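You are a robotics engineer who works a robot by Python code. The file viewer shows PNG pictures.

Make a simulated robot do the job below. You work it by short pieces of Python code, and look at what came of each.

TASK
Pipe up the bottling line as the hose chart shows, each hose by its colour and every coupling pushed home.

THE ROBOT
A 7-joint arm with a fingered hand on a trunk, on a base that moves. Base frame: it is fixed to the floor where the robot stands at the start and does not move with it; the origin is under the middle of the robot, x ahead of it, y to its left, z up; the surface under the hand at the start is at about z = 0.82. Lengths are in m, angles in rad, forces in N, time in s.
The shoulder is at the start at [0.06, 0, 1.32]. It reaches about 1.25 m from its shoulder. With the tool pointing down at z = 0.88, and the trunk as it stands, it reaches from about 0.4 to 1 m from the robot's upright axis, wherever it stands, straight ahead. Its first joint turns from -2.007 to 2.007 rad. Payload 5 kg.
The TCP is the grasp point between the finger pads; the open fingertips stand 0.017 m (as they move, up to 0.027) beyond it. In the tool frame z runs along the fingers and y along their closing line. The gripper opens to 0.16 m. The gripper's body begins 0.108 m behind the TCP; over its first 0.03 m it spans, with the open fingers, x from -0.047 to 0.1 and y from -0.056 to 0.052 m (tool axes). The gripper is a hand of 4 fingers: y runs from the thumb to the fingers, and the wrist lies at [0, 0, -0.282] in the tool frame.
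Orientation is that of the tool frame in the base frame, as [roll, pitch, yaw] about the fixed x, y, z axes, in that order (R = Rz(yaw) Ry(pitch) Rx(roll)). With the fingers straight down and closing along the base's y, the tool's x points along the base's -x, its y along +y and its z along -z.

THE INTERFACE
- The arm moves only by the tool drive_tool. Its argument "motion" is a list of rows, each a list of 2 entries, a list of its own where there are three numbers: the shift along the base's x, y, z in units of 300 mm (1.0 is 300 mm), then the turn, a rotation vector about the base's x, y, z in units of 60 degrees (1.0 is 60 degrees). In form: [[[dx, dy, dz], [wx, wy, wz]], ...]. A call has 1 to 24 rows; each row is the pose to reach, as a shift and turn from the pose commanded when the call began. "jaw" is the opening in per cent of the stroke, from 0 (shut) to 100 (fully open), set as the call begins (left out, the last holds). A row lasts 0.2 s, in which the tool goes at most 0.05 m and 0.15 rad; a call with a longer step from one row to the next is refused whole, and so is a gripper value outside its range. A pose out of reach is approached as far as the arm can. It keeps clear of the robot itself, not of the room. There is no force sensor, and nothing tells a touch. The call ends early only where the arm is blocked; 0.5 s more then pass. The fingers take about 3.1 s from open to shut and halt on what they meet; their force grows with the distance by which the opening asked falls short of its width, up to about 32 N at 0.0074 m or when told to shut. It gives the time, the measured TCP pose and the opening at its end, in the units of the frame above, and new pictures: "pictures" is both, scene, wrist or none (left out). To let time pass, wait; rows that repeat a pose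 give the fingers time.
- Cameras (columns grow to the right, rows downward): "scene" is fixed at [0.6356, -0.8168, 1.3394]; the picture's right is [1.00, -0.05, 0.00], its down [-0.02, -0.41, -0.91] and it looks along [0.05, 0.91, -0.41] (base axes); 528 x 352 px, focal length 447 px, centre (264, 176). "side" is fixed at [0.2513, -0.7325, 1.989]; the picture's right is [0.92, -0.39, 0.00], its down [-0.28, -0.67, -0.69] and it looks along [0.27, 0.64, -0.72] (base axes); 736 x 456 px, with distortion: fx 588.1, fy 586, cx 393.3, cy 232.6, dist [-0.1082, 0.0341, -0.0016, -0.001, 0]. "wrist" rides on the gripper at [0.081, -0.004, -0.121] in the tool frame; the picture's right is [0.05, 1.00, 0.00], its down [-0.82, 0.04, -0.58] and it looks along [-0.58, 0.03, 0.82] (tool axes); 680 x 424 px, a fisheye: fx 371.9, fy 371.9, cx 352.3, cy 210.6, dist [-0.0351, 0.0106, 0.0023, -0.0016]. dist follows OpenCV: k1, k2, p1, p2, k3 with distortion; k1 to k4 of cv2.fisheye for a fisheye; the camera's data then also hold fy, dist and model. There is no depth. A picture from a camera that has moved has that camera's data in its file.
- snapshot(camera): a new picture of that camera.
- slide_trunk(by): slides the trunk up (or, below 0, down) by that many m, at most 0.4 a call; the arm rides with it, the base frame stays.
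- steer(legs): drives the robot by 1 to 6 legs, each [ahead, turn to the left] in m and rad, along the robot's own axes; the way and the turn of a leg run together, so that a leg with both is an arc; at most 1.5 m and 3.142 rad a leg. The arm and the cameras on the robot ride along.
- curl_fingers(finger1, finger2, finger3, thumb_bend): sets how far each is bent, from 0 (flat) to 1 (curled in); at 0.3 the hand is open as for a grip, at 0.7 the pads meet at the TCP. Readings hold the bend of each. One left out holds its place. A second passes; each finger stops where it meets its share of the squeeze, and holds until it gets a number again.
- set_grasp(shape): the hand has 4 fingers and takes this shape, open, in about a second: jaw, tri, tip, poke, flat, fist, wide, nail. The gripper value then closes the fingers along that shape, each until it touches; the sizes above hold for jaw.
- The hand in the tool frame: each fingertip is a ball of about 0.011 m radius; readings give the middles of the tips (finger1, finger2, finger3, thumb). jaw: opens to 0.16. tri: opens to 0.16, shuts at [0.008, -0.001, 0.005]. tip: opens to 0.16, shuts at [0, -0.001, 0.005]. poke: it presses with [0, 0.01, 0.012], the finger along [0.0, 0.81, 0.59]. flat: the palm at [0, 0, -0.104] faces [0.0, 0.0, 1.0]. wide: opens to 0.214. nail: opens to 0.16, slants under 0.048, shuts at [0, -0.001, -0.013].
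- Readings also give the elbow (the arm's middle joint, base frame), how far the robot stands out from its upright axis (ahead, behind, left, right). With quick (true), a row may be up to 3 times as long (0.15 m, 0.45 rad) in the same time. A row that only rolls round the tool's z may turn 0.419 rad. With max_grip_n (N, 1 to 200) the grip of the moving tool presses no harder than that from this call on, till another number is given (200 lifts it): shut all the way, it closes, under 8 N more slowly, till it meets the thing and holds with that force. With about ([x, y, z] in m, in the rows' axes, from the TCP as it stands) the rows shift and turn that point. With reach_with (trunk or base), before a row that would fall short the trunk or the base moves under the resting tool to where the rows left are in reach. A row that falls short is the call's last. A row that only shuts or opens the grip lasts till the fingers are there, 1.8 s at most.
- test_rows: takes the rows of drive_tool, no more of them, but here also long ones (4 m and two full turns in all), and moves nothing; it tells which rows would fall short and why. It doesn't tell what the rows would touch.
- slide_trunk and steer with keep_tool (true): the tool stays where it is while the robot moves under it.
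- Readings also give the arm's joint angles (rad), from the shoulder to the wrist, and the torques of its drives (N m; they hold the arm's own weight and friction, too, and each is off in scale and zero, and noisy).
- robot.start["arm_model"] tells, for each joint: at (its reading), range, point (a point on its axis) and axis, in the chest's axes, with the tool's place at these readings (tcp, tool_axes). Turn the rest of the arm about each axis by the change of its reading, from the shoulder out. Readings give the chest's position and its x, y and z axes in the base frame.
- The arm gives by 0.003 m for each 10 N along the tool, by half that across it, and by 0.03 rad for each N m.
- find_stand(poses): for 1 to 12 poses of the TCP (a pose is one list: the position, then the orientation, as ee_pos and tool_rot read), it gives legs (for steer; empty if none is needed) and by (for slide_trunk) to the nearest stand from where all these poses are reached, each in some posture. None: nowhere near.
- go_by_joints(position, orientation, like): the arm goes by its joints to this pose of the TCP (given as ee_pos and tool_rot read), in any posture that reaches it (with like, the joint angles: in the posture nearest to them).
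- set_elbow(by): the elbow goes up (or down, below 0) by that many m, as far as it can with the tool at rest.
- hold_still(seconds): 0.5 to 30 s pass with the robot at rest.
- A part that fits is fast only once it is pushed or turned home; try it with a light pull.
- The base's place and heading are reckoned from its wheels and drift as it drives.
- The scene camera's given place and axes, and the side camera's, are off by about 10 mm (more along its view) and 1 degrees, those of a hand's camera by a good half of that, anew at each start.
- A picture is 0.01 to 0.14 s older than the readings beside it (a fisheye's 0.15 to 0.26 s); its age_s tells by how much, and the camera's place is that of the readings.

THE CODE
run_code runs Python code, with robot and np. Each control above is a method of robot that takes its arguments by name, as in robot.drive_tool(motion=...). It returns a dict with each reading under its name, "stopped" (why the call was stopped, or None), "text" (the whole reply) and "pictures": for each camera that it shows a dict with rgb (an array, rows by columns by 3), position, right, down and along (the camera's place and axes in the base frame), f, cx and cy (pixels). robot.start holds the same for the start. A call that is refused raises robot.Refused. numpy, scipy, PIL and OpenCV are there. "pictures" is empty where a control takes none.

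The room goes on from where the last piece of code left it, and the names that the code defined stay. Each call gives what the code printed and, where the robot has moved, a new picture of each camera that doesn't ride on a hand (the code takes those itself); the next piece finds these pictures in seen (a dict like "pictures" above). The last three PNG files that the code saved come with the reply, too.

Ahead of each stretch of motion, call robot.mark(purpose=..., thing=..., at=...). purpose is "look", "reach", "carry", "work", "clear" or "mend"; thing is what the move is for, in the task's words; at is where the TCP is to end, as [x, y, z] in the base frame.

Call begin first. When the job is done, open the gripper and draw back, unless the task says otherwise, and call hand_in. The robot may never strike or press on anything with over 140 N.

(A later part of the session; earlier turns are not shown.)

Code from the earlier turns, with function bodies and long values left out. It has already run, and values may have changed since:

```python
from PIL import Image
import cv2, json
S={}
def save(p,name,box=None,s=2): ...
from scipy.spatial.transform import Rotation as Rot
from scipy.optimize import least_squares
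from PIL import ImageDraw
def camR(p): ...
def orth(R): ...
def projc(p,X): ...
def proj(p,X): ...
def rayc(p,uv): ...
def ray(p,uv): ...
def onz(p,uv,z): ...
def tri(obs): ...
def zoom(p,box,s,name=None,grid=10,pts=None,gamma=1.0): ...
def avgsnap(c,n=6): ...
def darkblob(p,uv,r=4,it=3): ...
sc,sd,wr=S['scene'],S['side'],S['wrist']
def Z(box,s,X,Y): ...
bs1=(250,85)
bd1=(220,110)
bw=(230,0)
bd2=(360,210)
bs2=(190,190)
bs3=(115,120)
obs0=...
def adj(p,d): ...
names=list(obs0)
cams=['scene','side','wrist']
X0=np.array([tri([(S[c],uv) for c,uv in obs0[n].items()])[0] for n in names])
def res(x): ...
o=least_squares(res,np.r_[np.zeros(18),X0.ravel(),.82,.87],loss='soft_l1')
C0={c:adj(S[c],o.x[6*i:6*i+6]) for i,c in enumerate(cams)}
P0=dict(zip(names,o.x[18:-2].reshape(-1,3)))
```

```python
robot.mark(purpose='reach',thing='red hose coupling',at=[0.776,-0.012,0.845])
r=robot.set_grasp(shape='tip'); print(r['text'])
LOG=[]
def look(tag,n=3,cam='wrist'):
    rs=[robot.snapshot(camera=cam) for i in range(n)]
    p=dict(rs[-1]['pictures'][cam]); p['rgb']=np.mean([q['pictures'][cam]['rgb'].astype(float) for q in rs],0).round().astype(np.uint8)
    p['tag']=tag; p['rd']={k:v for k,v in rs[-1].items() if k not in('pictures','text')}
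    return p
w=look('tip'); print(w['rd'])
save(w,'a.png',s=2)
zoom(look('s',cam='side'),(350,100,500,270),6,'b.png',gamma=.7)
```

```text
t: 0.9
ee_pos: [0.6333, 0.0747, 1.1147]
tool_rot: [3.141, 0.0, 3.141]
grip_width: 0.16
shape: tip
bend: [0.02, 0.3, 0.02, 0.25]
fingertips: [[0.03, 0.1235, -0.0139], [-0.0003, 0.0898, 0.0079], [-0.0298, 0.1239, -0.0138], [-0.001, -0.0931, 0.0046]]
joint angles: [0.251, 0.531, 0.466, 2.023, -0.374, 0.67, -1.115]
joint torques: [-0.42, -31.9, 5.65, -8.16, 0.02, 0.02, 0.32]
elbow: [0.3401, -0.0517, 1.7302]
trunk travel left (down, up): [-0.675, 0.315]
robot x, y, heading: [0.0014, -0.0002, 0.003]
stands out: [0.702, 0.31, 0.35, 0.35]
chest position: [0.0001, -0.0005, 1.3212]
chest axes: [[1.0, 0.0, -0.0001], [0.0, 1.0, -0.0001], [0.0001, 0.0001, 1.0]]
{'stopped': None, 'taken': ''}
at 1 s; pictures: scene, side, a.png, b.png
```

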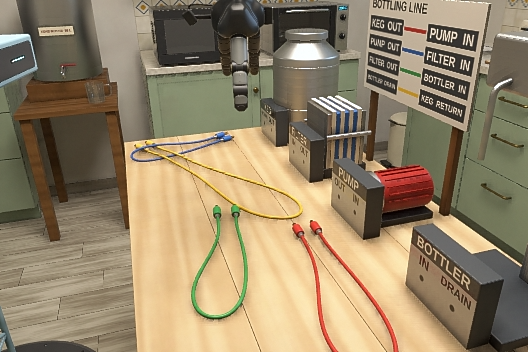

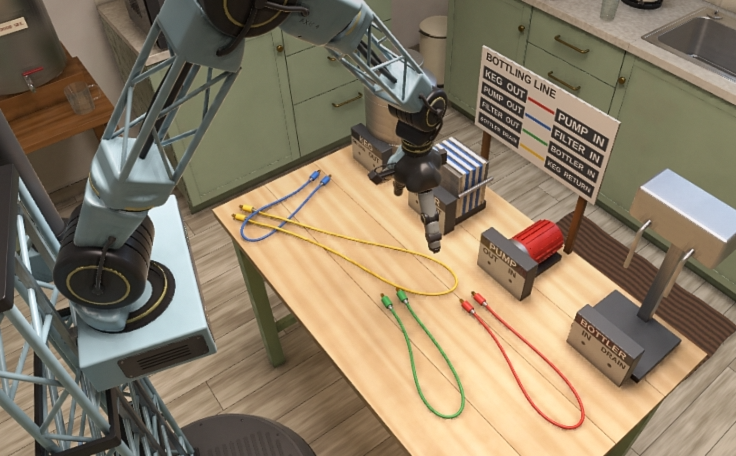

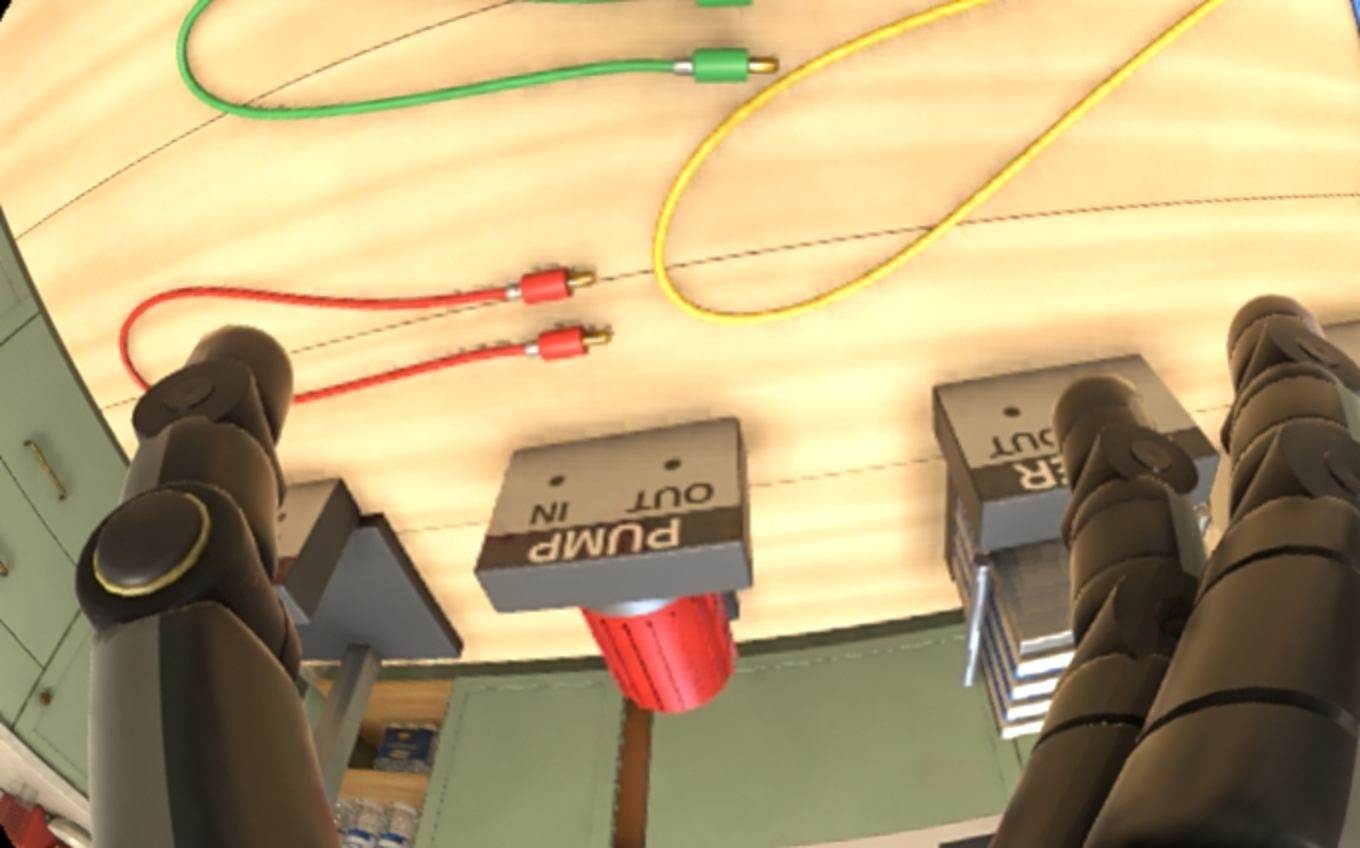

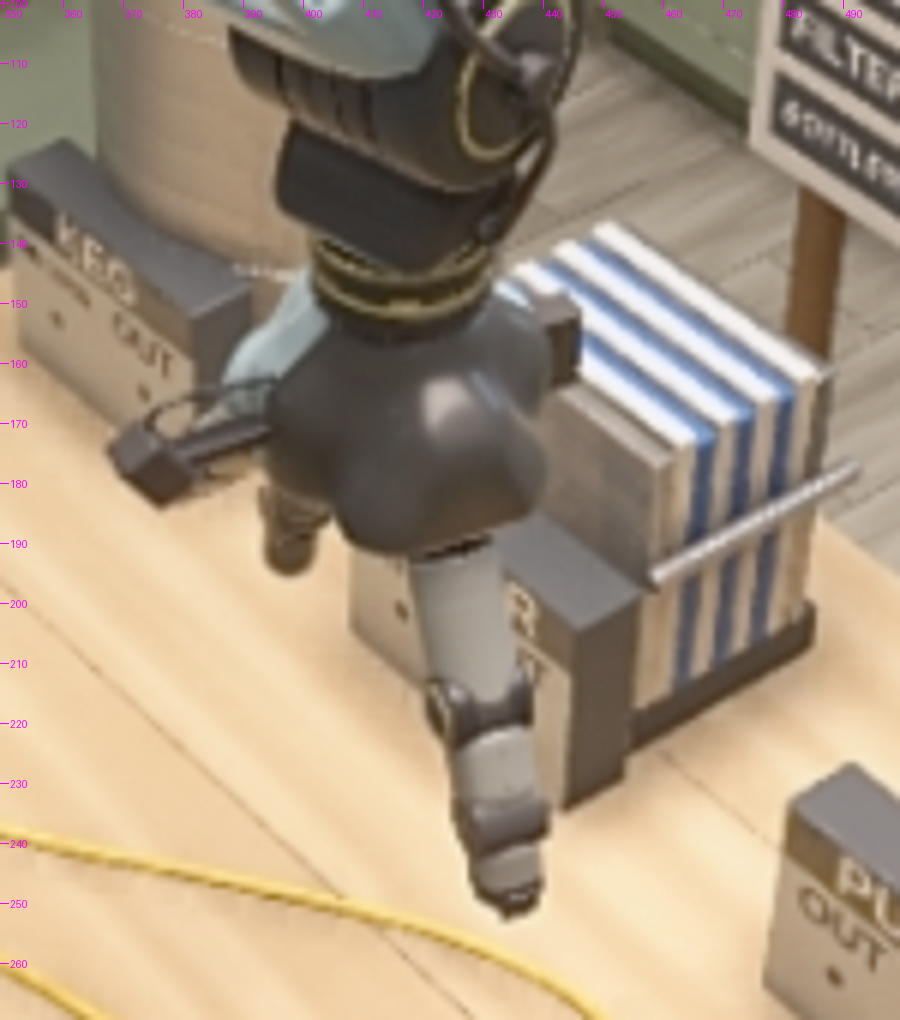

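```python
r=robot.curl_fingers(finger1=0.0,finger2=0.62,finger3=1.0,thumb_bend=0.62); print(r['text'])
w=look('curl'); 
save(w,'a.png',s=2)
zoom(look('s',cam='side'),(350,100,500,270),6,'b.png',gamma=.7)
zoom(look('s',cam='scene'),(170,0,300,125),7,'c.png',gamma=.6)
```

```text
t: 2.2
ee_pos: [0.6333, 0.0747, 1.1147]
tool_rot: [3.141, 0.0, 3.141]
grip_width: 0.1693
shape: fingers
bend: [0.01, 0.53, 0.38, 0.62]
fingertips: [[0.0297, 0.1227, -0.0133], [-0.0003, 0.042, 0.0129], [-0.0301, 0.0713, 0.0146], [0.0001, -0.0557, 0.0128]]
joint angles: [0.251, 0.531, 0.466, 2.023, -0.374, 0.67, -1.114]
joint torques: [-0.77, -31.43, 4.71, -8.38, 0.05, -0.02, 0.22]
elbow: [0.3401, -0.0517, 1.7302]
trunk travel left (down, up): [-0.675, 0.315]
robot x, y, heading: [0.0014, -0.0002, 0.003]
stands out: [0.702, 0.31, 0.35, 0.35]
chest position: [0.0001, -0.0005, 1.3212]
chest axes: [[1.0, 0.0, -0.0001], [0.0, 1.0, -0.0001], [0.0001, 0.0001, 1.0]]
at 2 s; pictures: scene, side, a.png, b.png, c.png
```

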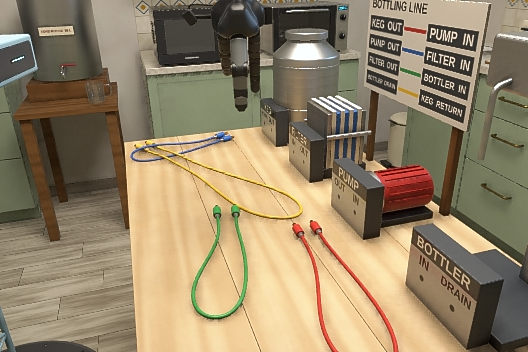

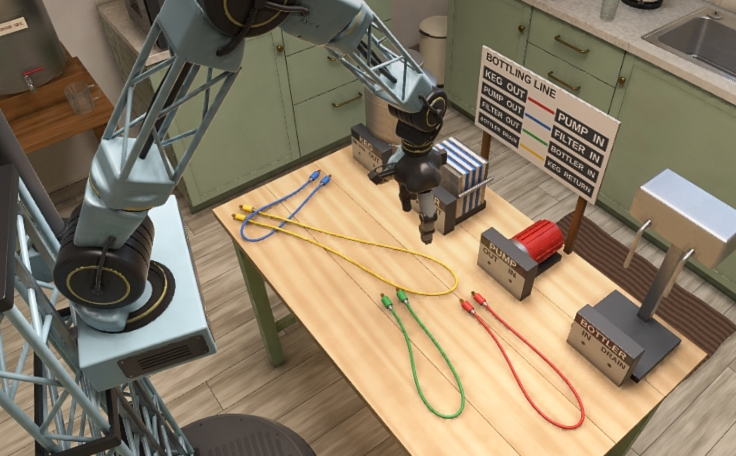

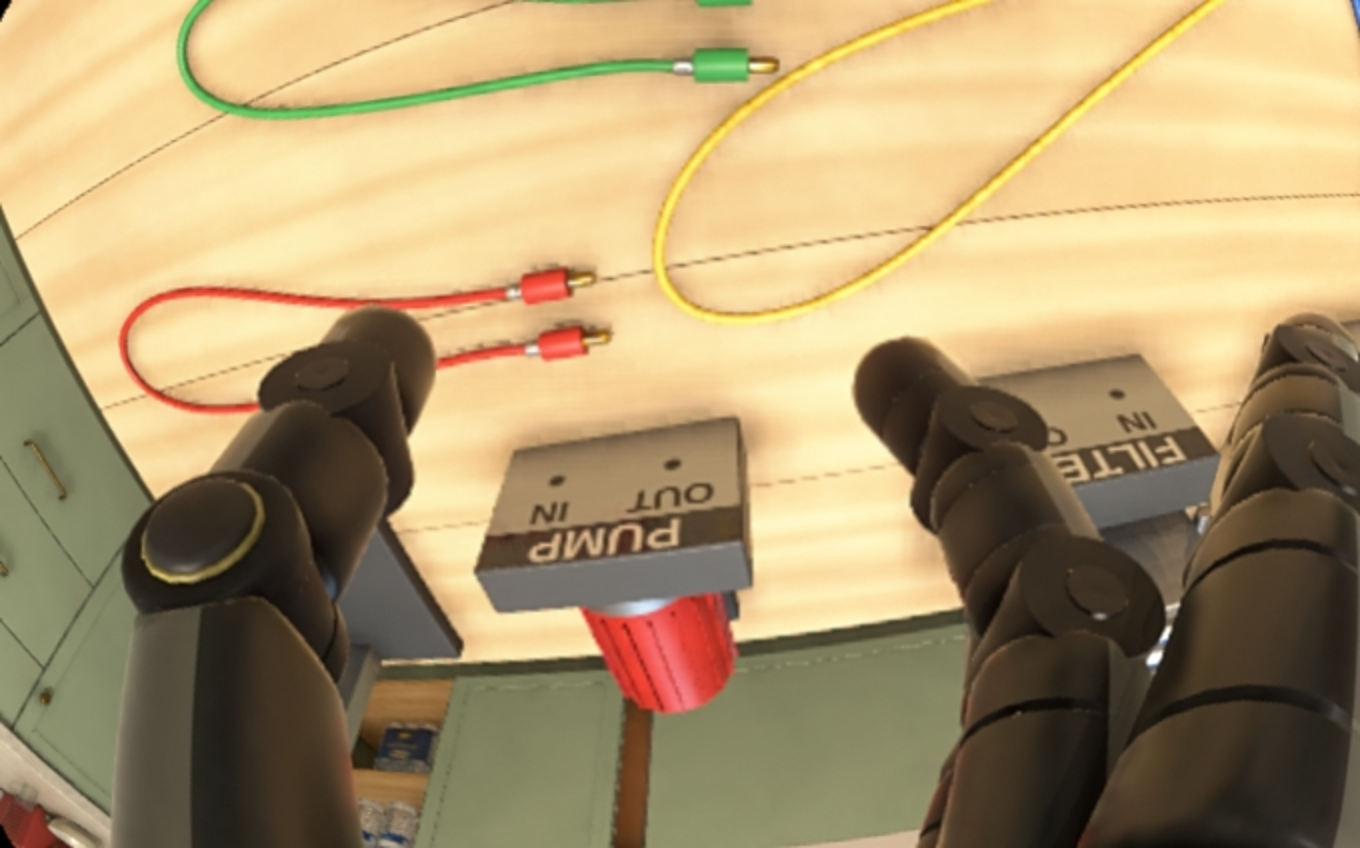

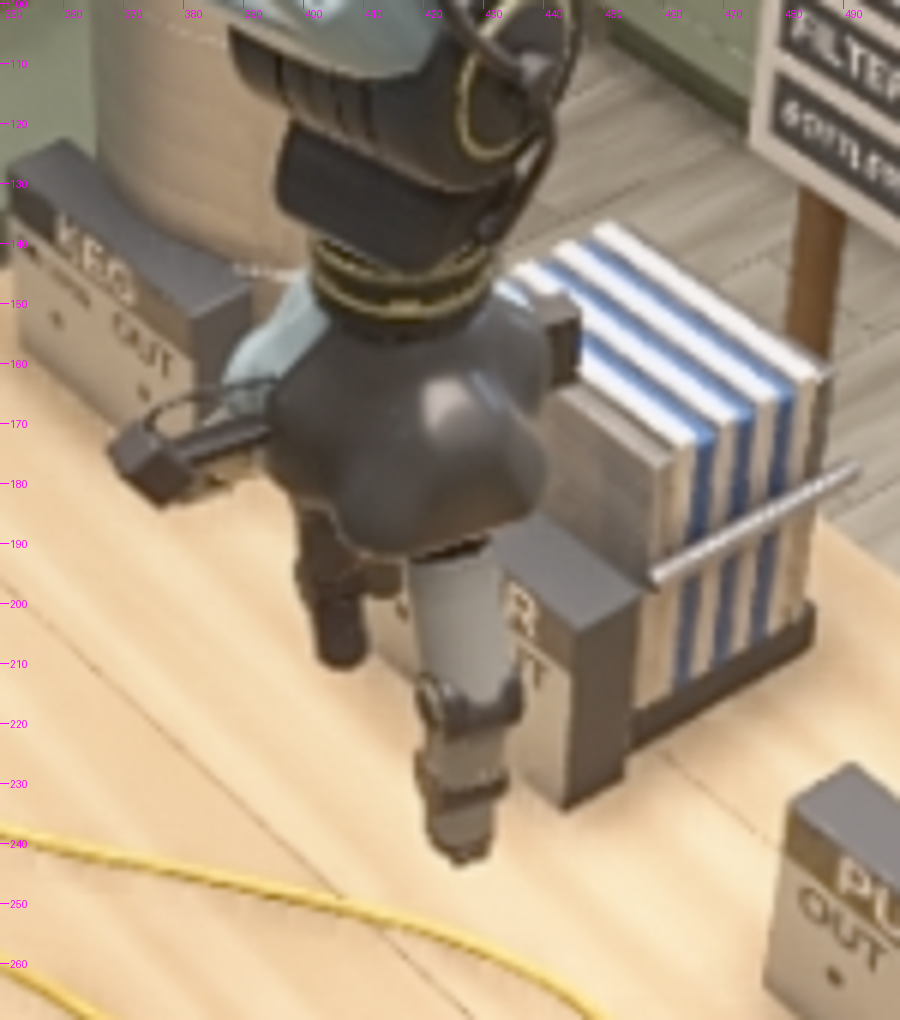

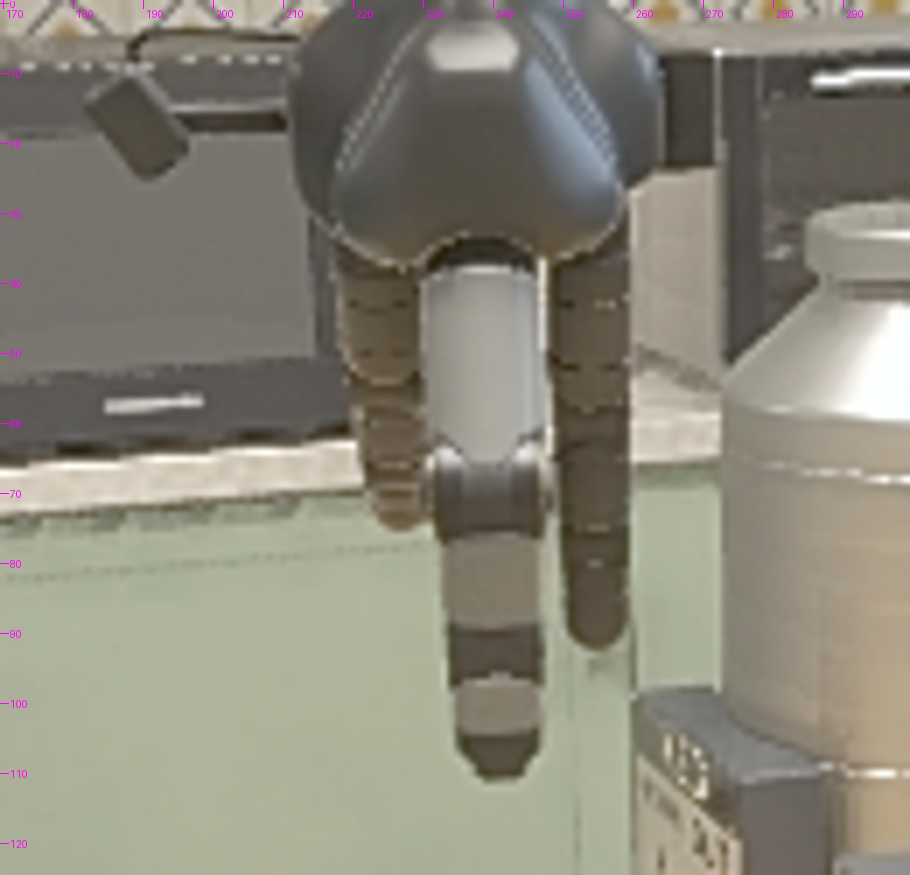

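```python
def topdown(p,z,x0,x1,y0,y1,res=0.001,name=None,pts=None,step=0.05):
    xs=np.arange(x1,x0,-res); ys=np.arange(y1,y0,-res)
    XX,YY=np.meshgrid(xs,ys,indexing='ij'); P=np.stack([XX.ravel(),YY.ravel(),np.full(XX.size,z)],1)
    uv=proj(p,P).reshape(len(xs),len(ys),2).astype(np.float32)
    im=Image.fromarray(cv2.remap(p['rgb'],uv[...,0],uv[...,1],cv2.INTER_CUBIC)); d=ImageDraw.Draw(im)
    for x in np.arange(np.ceil(x0/step)*step,x1,step):
        Y=(x1-x)/res; d.line([0,Y,10,Y],fill=(255,0,255)); d.text((12,Y-5),'%.2f'%x,fill=(255,0,255))
    for y in np.arange(np.ceil(y0/step)*step,y1,step):
        X=(y1-y)/res; d.line([X,0,X,10],fill=(255,0,255)); d.text((X-10,12),'%.2f'%y,fill=(255,0,255))
    if pts is not None:
        for q in pts:
            X=(y1-q[1])/res;Y=(x1-q[0])/res; d.line([X-4,Y,X+4,Y],fill=(0,0,0)); d.line([X,Y-4,X,Y+4],fill=(0,0,0))
    if name: im.save(name)
    return im
topdown(C0['side'],0.84,0.2,1.05,-0.55,0.75,0.0009,'a.png')
R0=np.diag([-1.,1,-1])
def TR(psi,th,roll=0): return Rot.from_euler('z',psi,degrees=True).as_matrix()@Rot.from_euler('x',roll,degrees=True).as_matrix()@Rot.from_euler('y',-th,degrees=True).as_matrix()@R0
def Rof(r): return Rot.from_euler('xyz',r['tool_rot']).as_matrix()
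CMD={'p':np.array(robot.start['ee_pos']),'R':TR(0,0)}
LAST=r
def mkrows(poses):
    return [[list(map(float,(p-CMD['p'])/.3)),list(map(float,Rot.from_matrix(R@CMD['R'].T).as_rotvec()/(np.pi/3)))] for p,R in poses]
def test(poses):
    t=robot.test_rows(motion=mkrows(poses)); return t['text']
print(test([(np.array([0.776,-0.06,0.95]),TR(104,30)),(np.array([0.776,-0.012,0.845]),TR(104,30)),(np.array([0.84,-0.015,0.877]),TR(14.4,30))]))
print(test([(np.array([0.3,0.51,0.95]),TR(135,30)),(np.array([0.3,0.51,0.845]),TR(135,30)),(np.array([0.68,0.6,0.877]),TR(14.4,30)),(np.array([0.915,-0.313,0.877]),TR(14.4,30))]))
```

```text
every row is in reach
fingertips at the last pose, as now bent (base frame): [[0.778, 0.095, 0.873], [0.836, 0.027, 0.864], [0.855, 0.062, 0.878], [0.861, -0.068, 0.864]]
every row is in reach
fingertips at the last pose, as now bent (base frame): [[0.853, -0.203, 0.873], [0.911, -0.271, 0.864], [0.93, -0.236, 0.878], [0.936, -0.366, 0.864]]
at 2 s; pictures: scene, side, a.png
```

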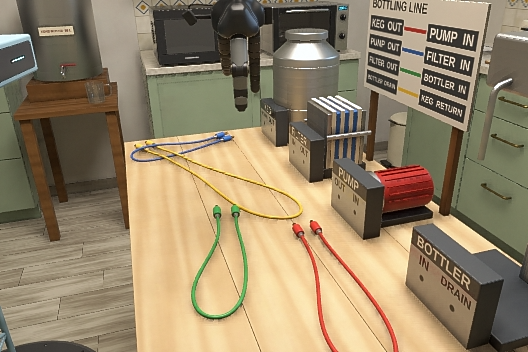

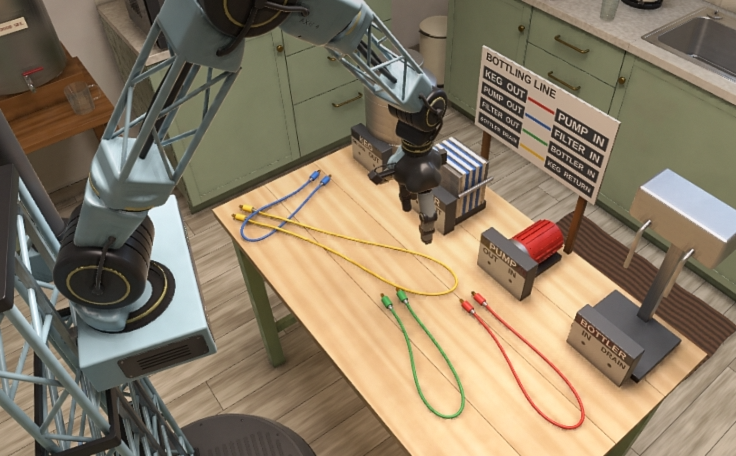

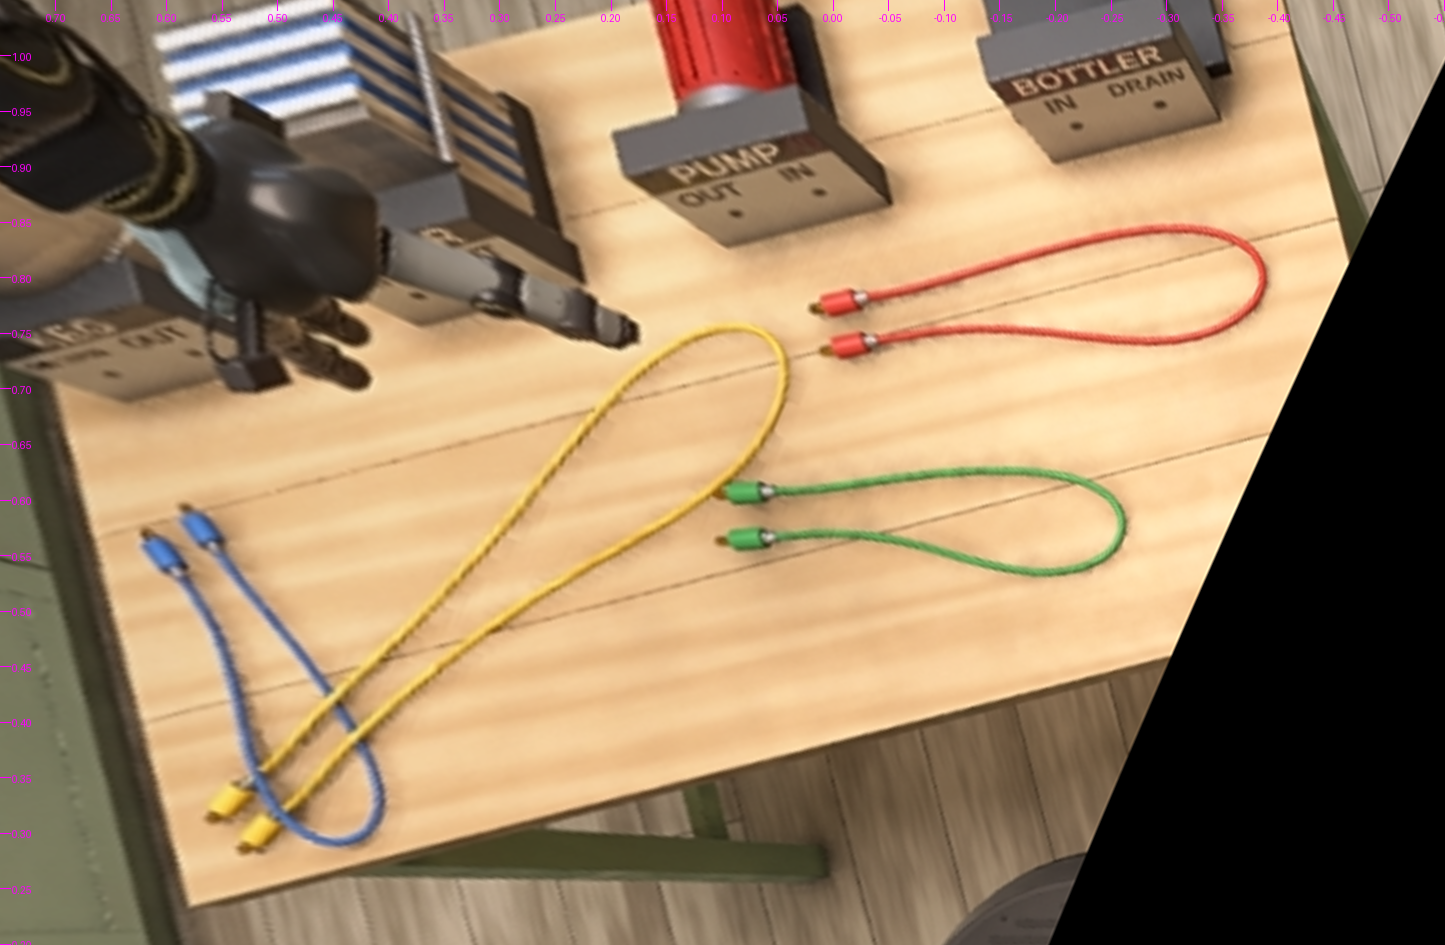

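```python
for n,a,b in [('spoutL top',(1535,240),(1429,487)),('spoutL bot',(1444,478),(1378,588)),('head tfl',(1488,112),(1408,412)),('head bfl',(1462,252),(1386,470)),('chart bl',(1093,260),(1045,272)),('chart br',(1402,393),(1306,450)),('filter plate',(985,343),(1003,391))]:
    print(n,tri([(C0['scene'],np.array(a)/3-.5),(C0['side'],np.array(b)/2.2-.5)]))
from scipy.spatial.transform import Slerp
from scipy.interpolate import CubicSpline, PchipInterpolator
def plan(wps,v=0.04,w=0.12,ease=True,nmin=1):
    # smooth path from the commanded pose through the waypoints
    P=[CMD['p']]+[np.array(p,float) for p,R in wps]; Rs=[CMD['R']]+[R for p,R in wps]
    d=[max(np.linalg.norm(P[i+1]-P[i])/v,Rot.from_matrix(Rs[i+1]@Rs[i].T).magnitude()/w,1e-3) for i in range(len(P)-1)]
    s=np.r_[0,np.cumsum(d)]
    fp=PchipInterpolator(s,np.array(P)) if len(P)>2 else (lambda t:P[0]+np.outer(t/s[-1],P[1]-P[0]))
    fr=Slerp(s,Rot.from_matrix(Rs))
    n=max(nmin,int(np.ceil(s[-1]))+(1 if ease and s[-1]>2 else 0))
    while True:
        if ease and n>=4:
            q=np.ones(n); q[0]=q[-1]=.5; t=np.cumsum(q)/q.sum()*s[-1]
        else: t=np.arange(1,n+1)/n*s[-1]
        t=np.minimum(t,s[-1])
        pp=fp(t); RR=fr(t).as_matrix()
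        A=np.vstack([P[0],pp]); B=np.concatenate([[Rs[0]],RR])
        if np.linalg.norm(np.diff(A,axis=0),axis=1).max()<0.049 and Rot.from_matrix(B[1:]@B[:-1].transpose(0,2,1)).magnitude().max()<0.147: break
        n+=1
    return list(zip(pp,RR))
def show(r):
    R=Rof(r); e=Rot.from_matrix(R@CMD['R'].T).as_rotvec()
    print('t',r['t'],'stopped',r['stopped'],'pos',r['ee_pos'],'err mm',np.round((np.array(r['ee_pos'])-CMD['p'])*1000,1),'rot err',np.round(e,4))
    print('  bend',r['bend'],'tips',r['fingertips']); print('  q',r['joint angles'],'tau',r['joint torques'],'elbow',r['elbow'])
def go(wps,v=0.04,w=0.12,ease=True,nmin=1,**kw):
    global LAST
    poses=plan(wps,v,w,ease,nmin)
    k=int(np.ceil(len(poses)/24)); m=int(np.ceil(len(poses)/k))
    for i in range(0,len(poses),m):
        ch=poses[i:i+m]
        r=robot.drive_tool(motion=mkrows(ch),**kw); LAST=r
        if r['stopped']:
            print('STOPPED',r['text']); CMD['p']=np.array(r['ee_pos']); CMD['R']=Rof(r); return r
        CMD['p'],CMD['R']=ch[-1][0].copy(),ch[-1][1].copy()
    show(r); return r
WV=[]
def wlook(tag,n=3):
    p=look(tag,n); p['ee']=np.array(LAST['ee_pos']); p['Rt']=Rof(LAST); p['tips']=np.array(LAST['fingertips']); WV.append(p); return p
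w['ee']=np.array(r['ee_pos']); w['Rt']=Rof(r); w['tips']=np.array(r['fingertips']); WV.append(w)
robot.mark(purpose='reach',thing='red hose coupling',at=[0.776,-0.012,0.845])
go([((0.775,-0.04,0.95),TR(101,30))])
w=wlook('preR2'); save(w,'a.png',s=2)
```

```text
spoutL top (array([ 1.0158, -0.1971,  1.1901]), [array([-0.9,  0.4]), array([ 0.6, -0.2])])
spoutL bot (array([ 0.9907, -0.2061,  1.0727]), [array([-0.2,  0.1]), array([ 0.1, -0.1])])
head tfl (array([ 1.0082, -0.1507,  1.2436]), [array([ 0.3, -0.1]), array([-0.2,  0.1])])
head bfl (array([ 1.007 , -0.1527,  1.1748]), [array([-0.2,  0.1]), array([ 0.2, -0.1])])
chart bl (array([0.9691, 0.4043, 1.0407]), [array([ 0., -0.]), array([-0.,  0.])])
chart br (array([1.0704, 0.0017, 1.0442]), [array([-0.7,  0.3]), array([ 0.6, -0.3])])
filter plate (array([0.84  , 0.2585, 1.0061]), [array([-1.4,  0.8]), array([ 1.3, -1. ])])
t 6.1 stopped None pos [0.7748, -0.041, 0.949] err mm [-0.2 -1.  -1. ] rot err [-0.0034 -0.0012  0.0045]
  bend [0.01, 0.62, 0.91, 0.62] tips [[0.0297, 0.1227, -0.0133], [0.0004, 0.0265, 0.007], [-0.0302, -0.0268, -0.0302], [-0.0004, -0.0285, 0.0041]]
  q [0.897, 1.506, 1.239, 1.459, -0.918, 1.126, -3.014] tau [-0.25, -44.25, 22.56, -3.08, 0.57, -0.14, 0.08] elbow [0.4038, -0.3632, 1.3308]
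at 6 s; pictures: scene, side, a.png
```

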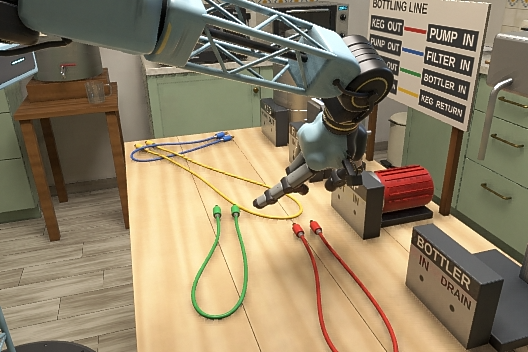

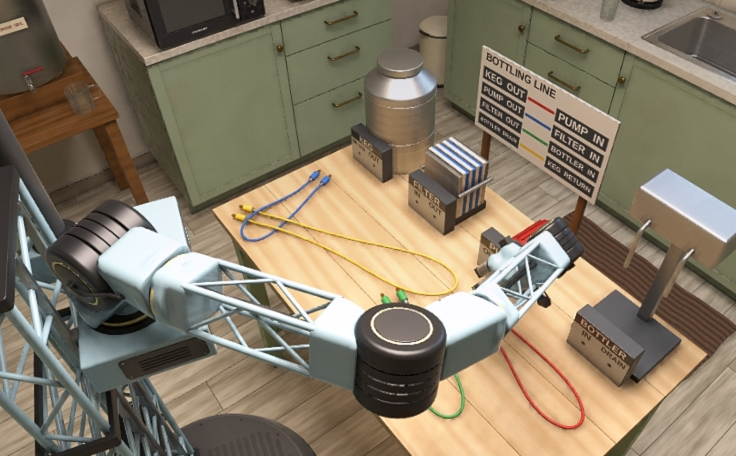

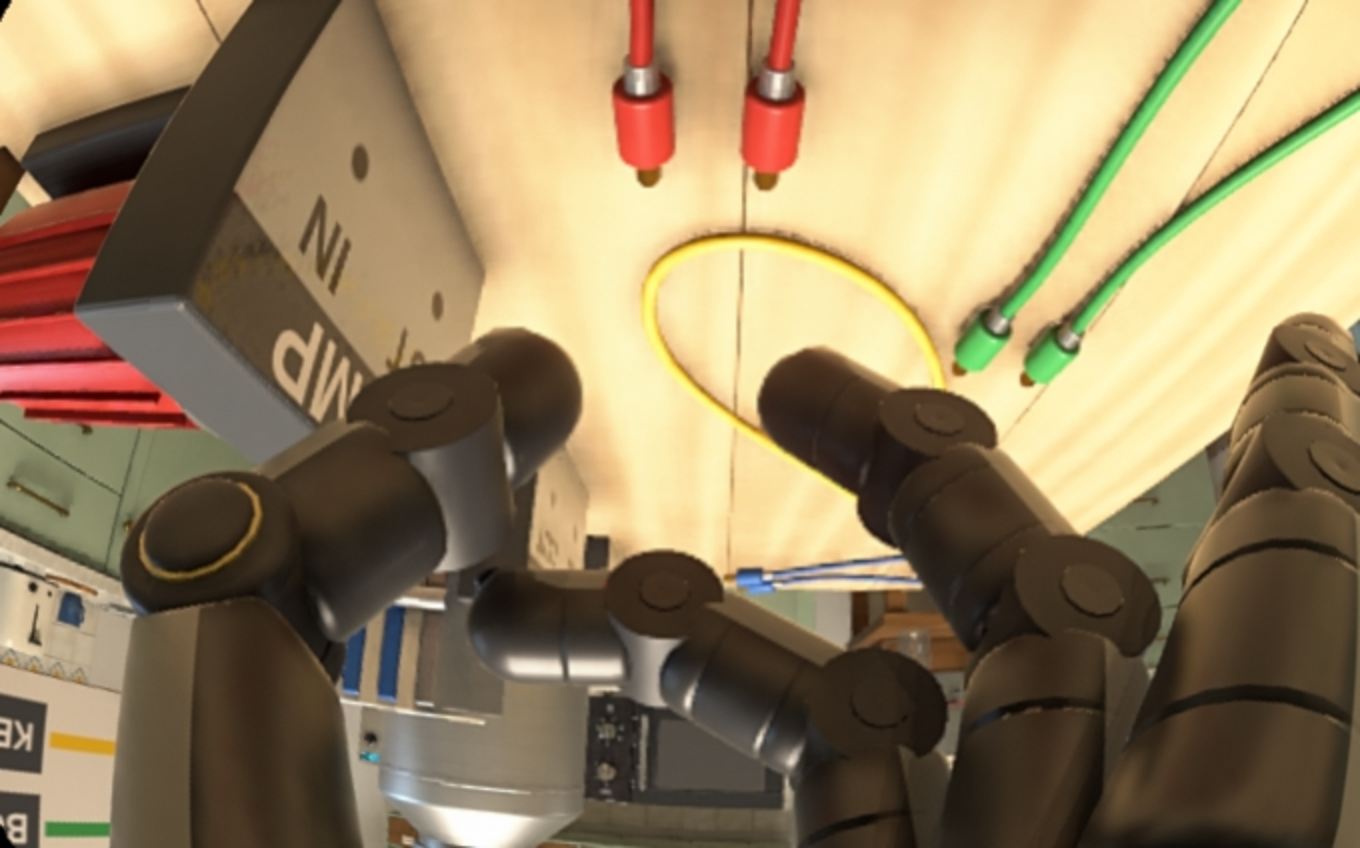

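```python
zoom(w,(20,20,300,260),5,'a.png')
zoom(w,(290,15,420,110),10,'b.png')
zoom(w,(160,140,560,360),3.8,'c.png',gamma=.55)
```

```text
at 6 s; pictures: a.png, b.png, c.png
```

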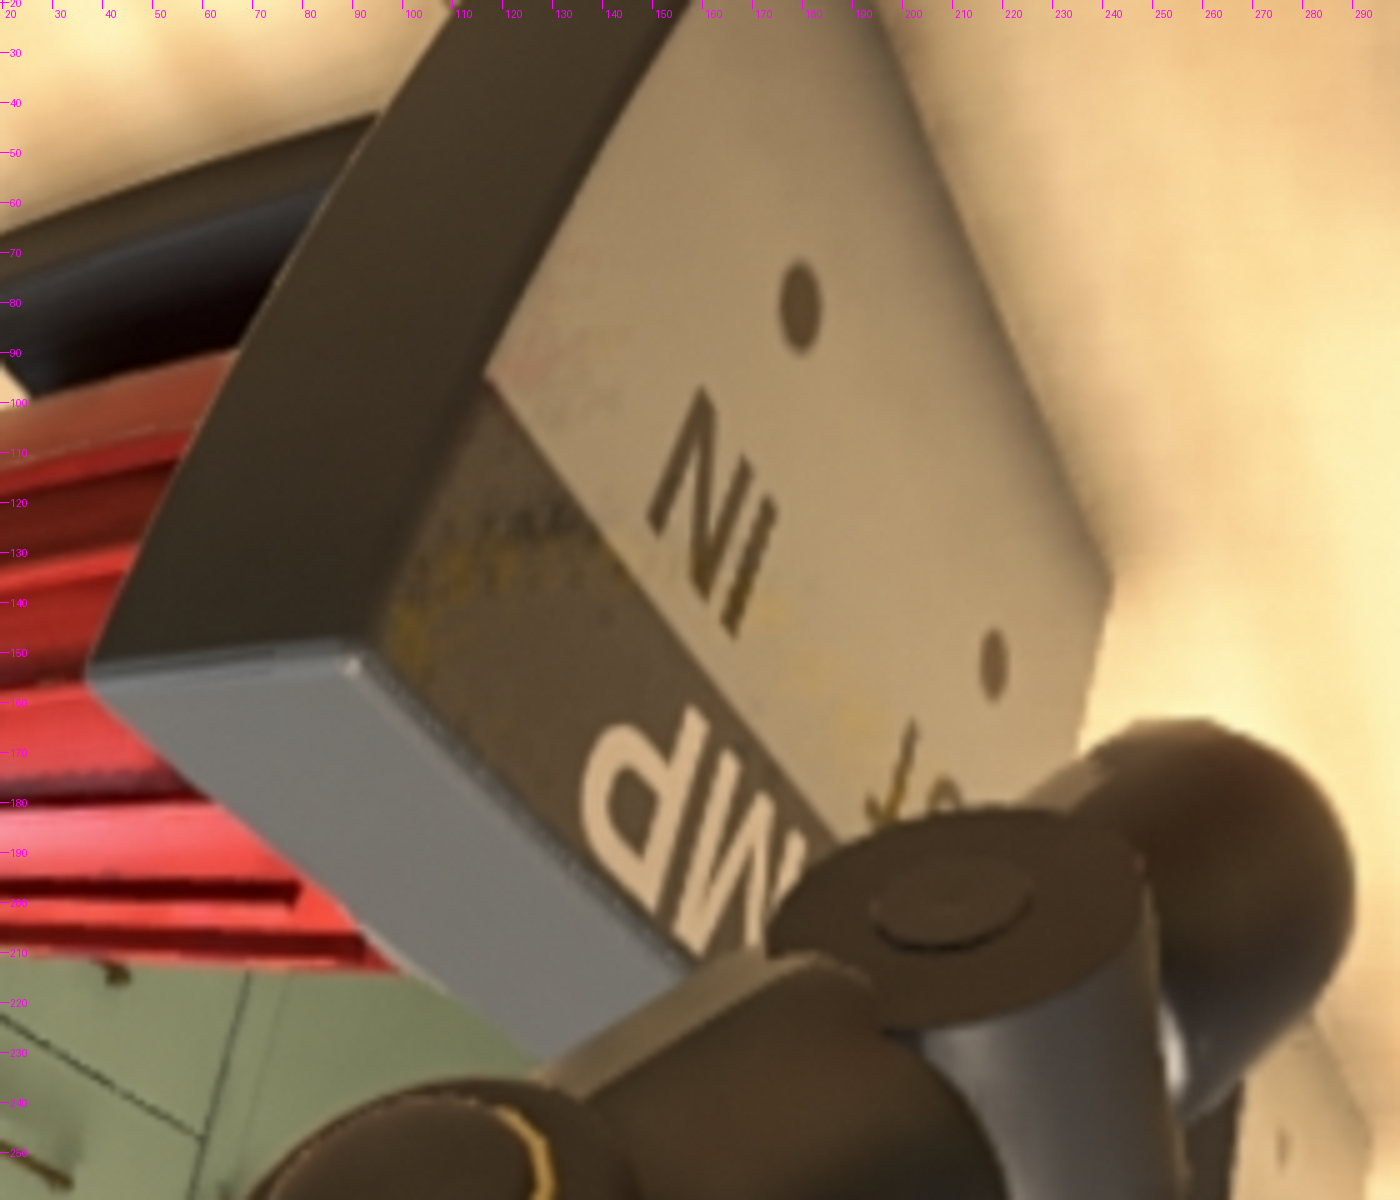

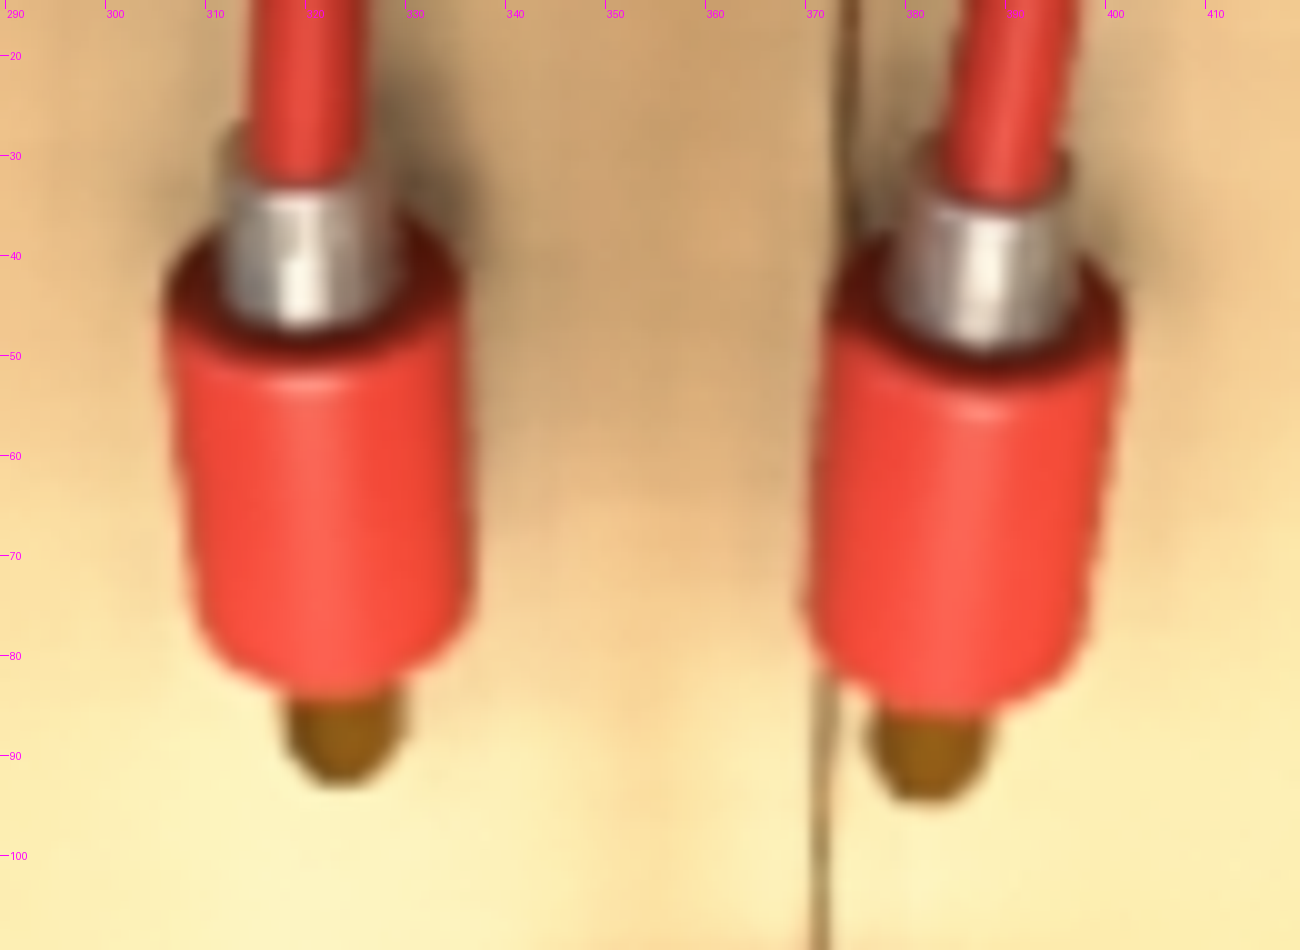

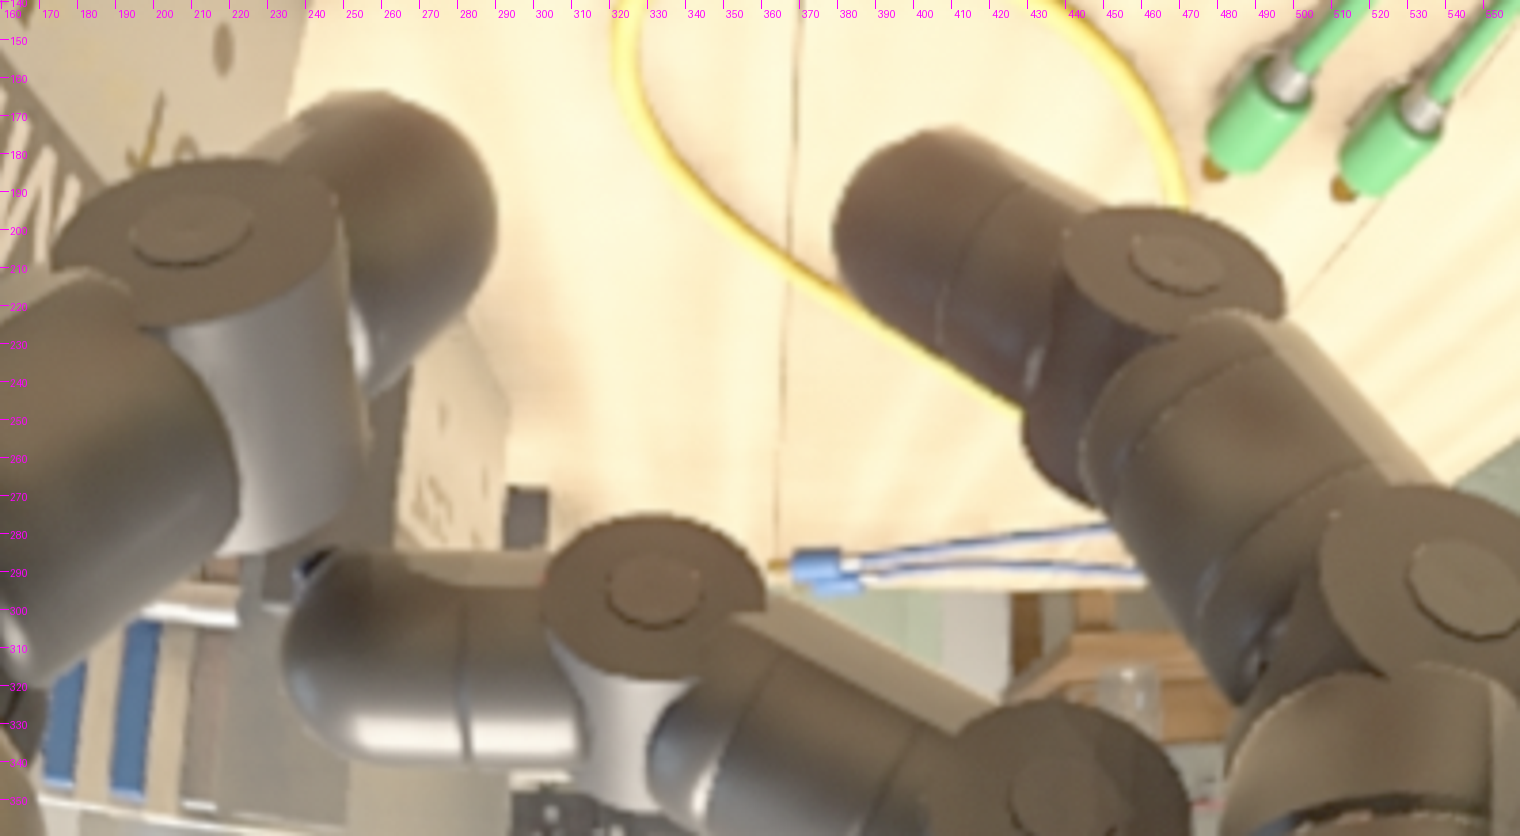

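```python
from scipy.ndimage import map_coordinates, gaussian_filter
def circfit(p,c,r,a0,a1,n=25):
    g=gaussian_filter(p['rgb'].astype(float).mean(2),.6); pts=[]
    for a in np.radians(np.linspace(a0,a1,n)):
        t=np.arange(r-7,r+7,.1); d=np.array([np.cos(a),np.sin(a)])
        v=map_coordinates(g,[c[1]+t*d[1],c[0]+t*d[0]],order=1); k=np.argmax(np.abs(np.gradient(v))); pts.append(np.array(c)+t[k]*d)
    D=np.array([rayc(p,q) for q in pts])
    def f(x): return (np.arccos(D@rayc(p,x[:2]))-x[2])*372
    o=least_squares(f,[c[0],c[1],r/372],loss='soft_l1',f_scale=.5); return o.x[:2],o.x[2],np.std(o.fun)
w1=WV[0]; w2=WV[1]
TIPOBS=[]
for vi,fi,c,rr,a0,a1 in [(1,3,(258,197),32.5,-70,45),(1,1,(407.5,202),28.5,130,260),(0,1,(452,194),26,130,265),(0,3,(186,184),31,-90,25),(1,2,(262,313),28,100,200)]:
    uv,ang,sd_=circfit(WV[vi],c,rr,a0,a1); T=WV[vi]['tips'][fi]; Pw=WV[vi]['ee']+WV[vi]['Rt']@T
    dist=np.linalg.norm(Pw-WV[vi]['position'])
    print(uv,'r',np.sin(ang)*dist,sd_,'nominal',proj(WV[vi],Pw))
    if fi!=2: TIPOBS.append((vi,T,uv))
for p in WV: print(p['Rt'].T@(p['position']-p['ee']),(p['Rt'].T@camR(p)).ravel())
```

```text
[257.5959 198.2181] r 0.01338475596713497 0.2361124303281691 nominal [[283.9607 193.6258]]
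[406.5389 202.1747] r 0.011568649973551521 1.204486155587102 nominal [[418.7338 193.9489]]
[451.2452 194.3152] r 0.010961150908811935 0.2802904265168865 nominal [[452.9676 192.1126]]
[182.5952 183.9615] r 0.015220808611632488 1.064401439401281 nominal [[226.1665 181.9192]]
[260.1309 309.504 ] r 0.01028977522553222 2.2231746526723666 nominal [[280.9882 307.8357]]
[ 0.0809 -0.0055 -0.1188] [ 0.0509 -0.815  -0.5773  0.9988  0.0418  0.0289  0.0006 -0.578   0.816 ]
[ 0.0809 -0.0051 -0.1206] [ 0.0515 -0.815  -0.5772  0.9987  0.0418  0.03   -0.0002 -0.5781  0.816 ]
at 6 s; pictures: none, as the robot has not moved
```

```python
LAST=robot.hold_still(seconds=0.5); show(LAST)
w=wlook('preR2b'); save(w,'a.png',s=2)
for vi,fi,c,rr,a0,a1 in [(2,3,(258,197),32.5,-70,45),(2,1,(407.5,202),28.5,130,250)]:
    uv,ang,sd_=circfit(WV[vi],c,rr,a0,a1); T=WV[vi]['tips'][fi]; Pw=WV[vi]['ee']+WV[vi]['Rt']@T
    dist=np.linalg.norm(Pw-WV[vi]['position'])
    print(uv,'r',np.sin(ang)*dist,sd_,'nominal',proj(WV[vi],Pw))
for p in WV: print(p['Rt'].T@(p['position']-p['ee']),p['position'],p['age_s'])
print(LAST['grip_width'])
```

```text
t 6.6 stopped None pos [0.7749, -0.0413, 0.949] err mm [-0.1 -1.3 -1. ] rot err [-0.0034 -0.0012  0.0015]
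  bend [0.01, 0.62, 0.95, 0.62] tips [[0.0297, 0.1227, -0.0133], [0.0004, 0.0265, 0.007], [-0.0305, -0.0272, -0.0402], [-0.0004, -0.0285, 0.0041]]
  q [0.897, 1.504, 1.237, 1.459, -0.918, 1.124, -3.011] tau [-0.47, -44.42, 22.38, -1.64, 0.61, -0.14, 0.27] elbow [0.403, -0.364, 1.3325]
[257.6264 198.2099] r 0.013275545383504742 0.22910347668309364 nominal [[280.8805 195.8563]]
[407.8916 203.2459] r 0.01205682235047103 1.1262817901366244 nominal [[416.7832 196.2234]]
[ 0.0809 -0.0055 -0.1188] [0.5524 0.0692 1.2335] 0.205
[ 0.0809 -0.0051 -0.1206] [ 0.8052 -0.1676  1.0135] 0.235
[ 0.0808 -0.0043 -0.1192] [ 0.804  -0.1674  1.0123] 0.211
0.1406
at 7 s; pictures: scene, side, a.png
```

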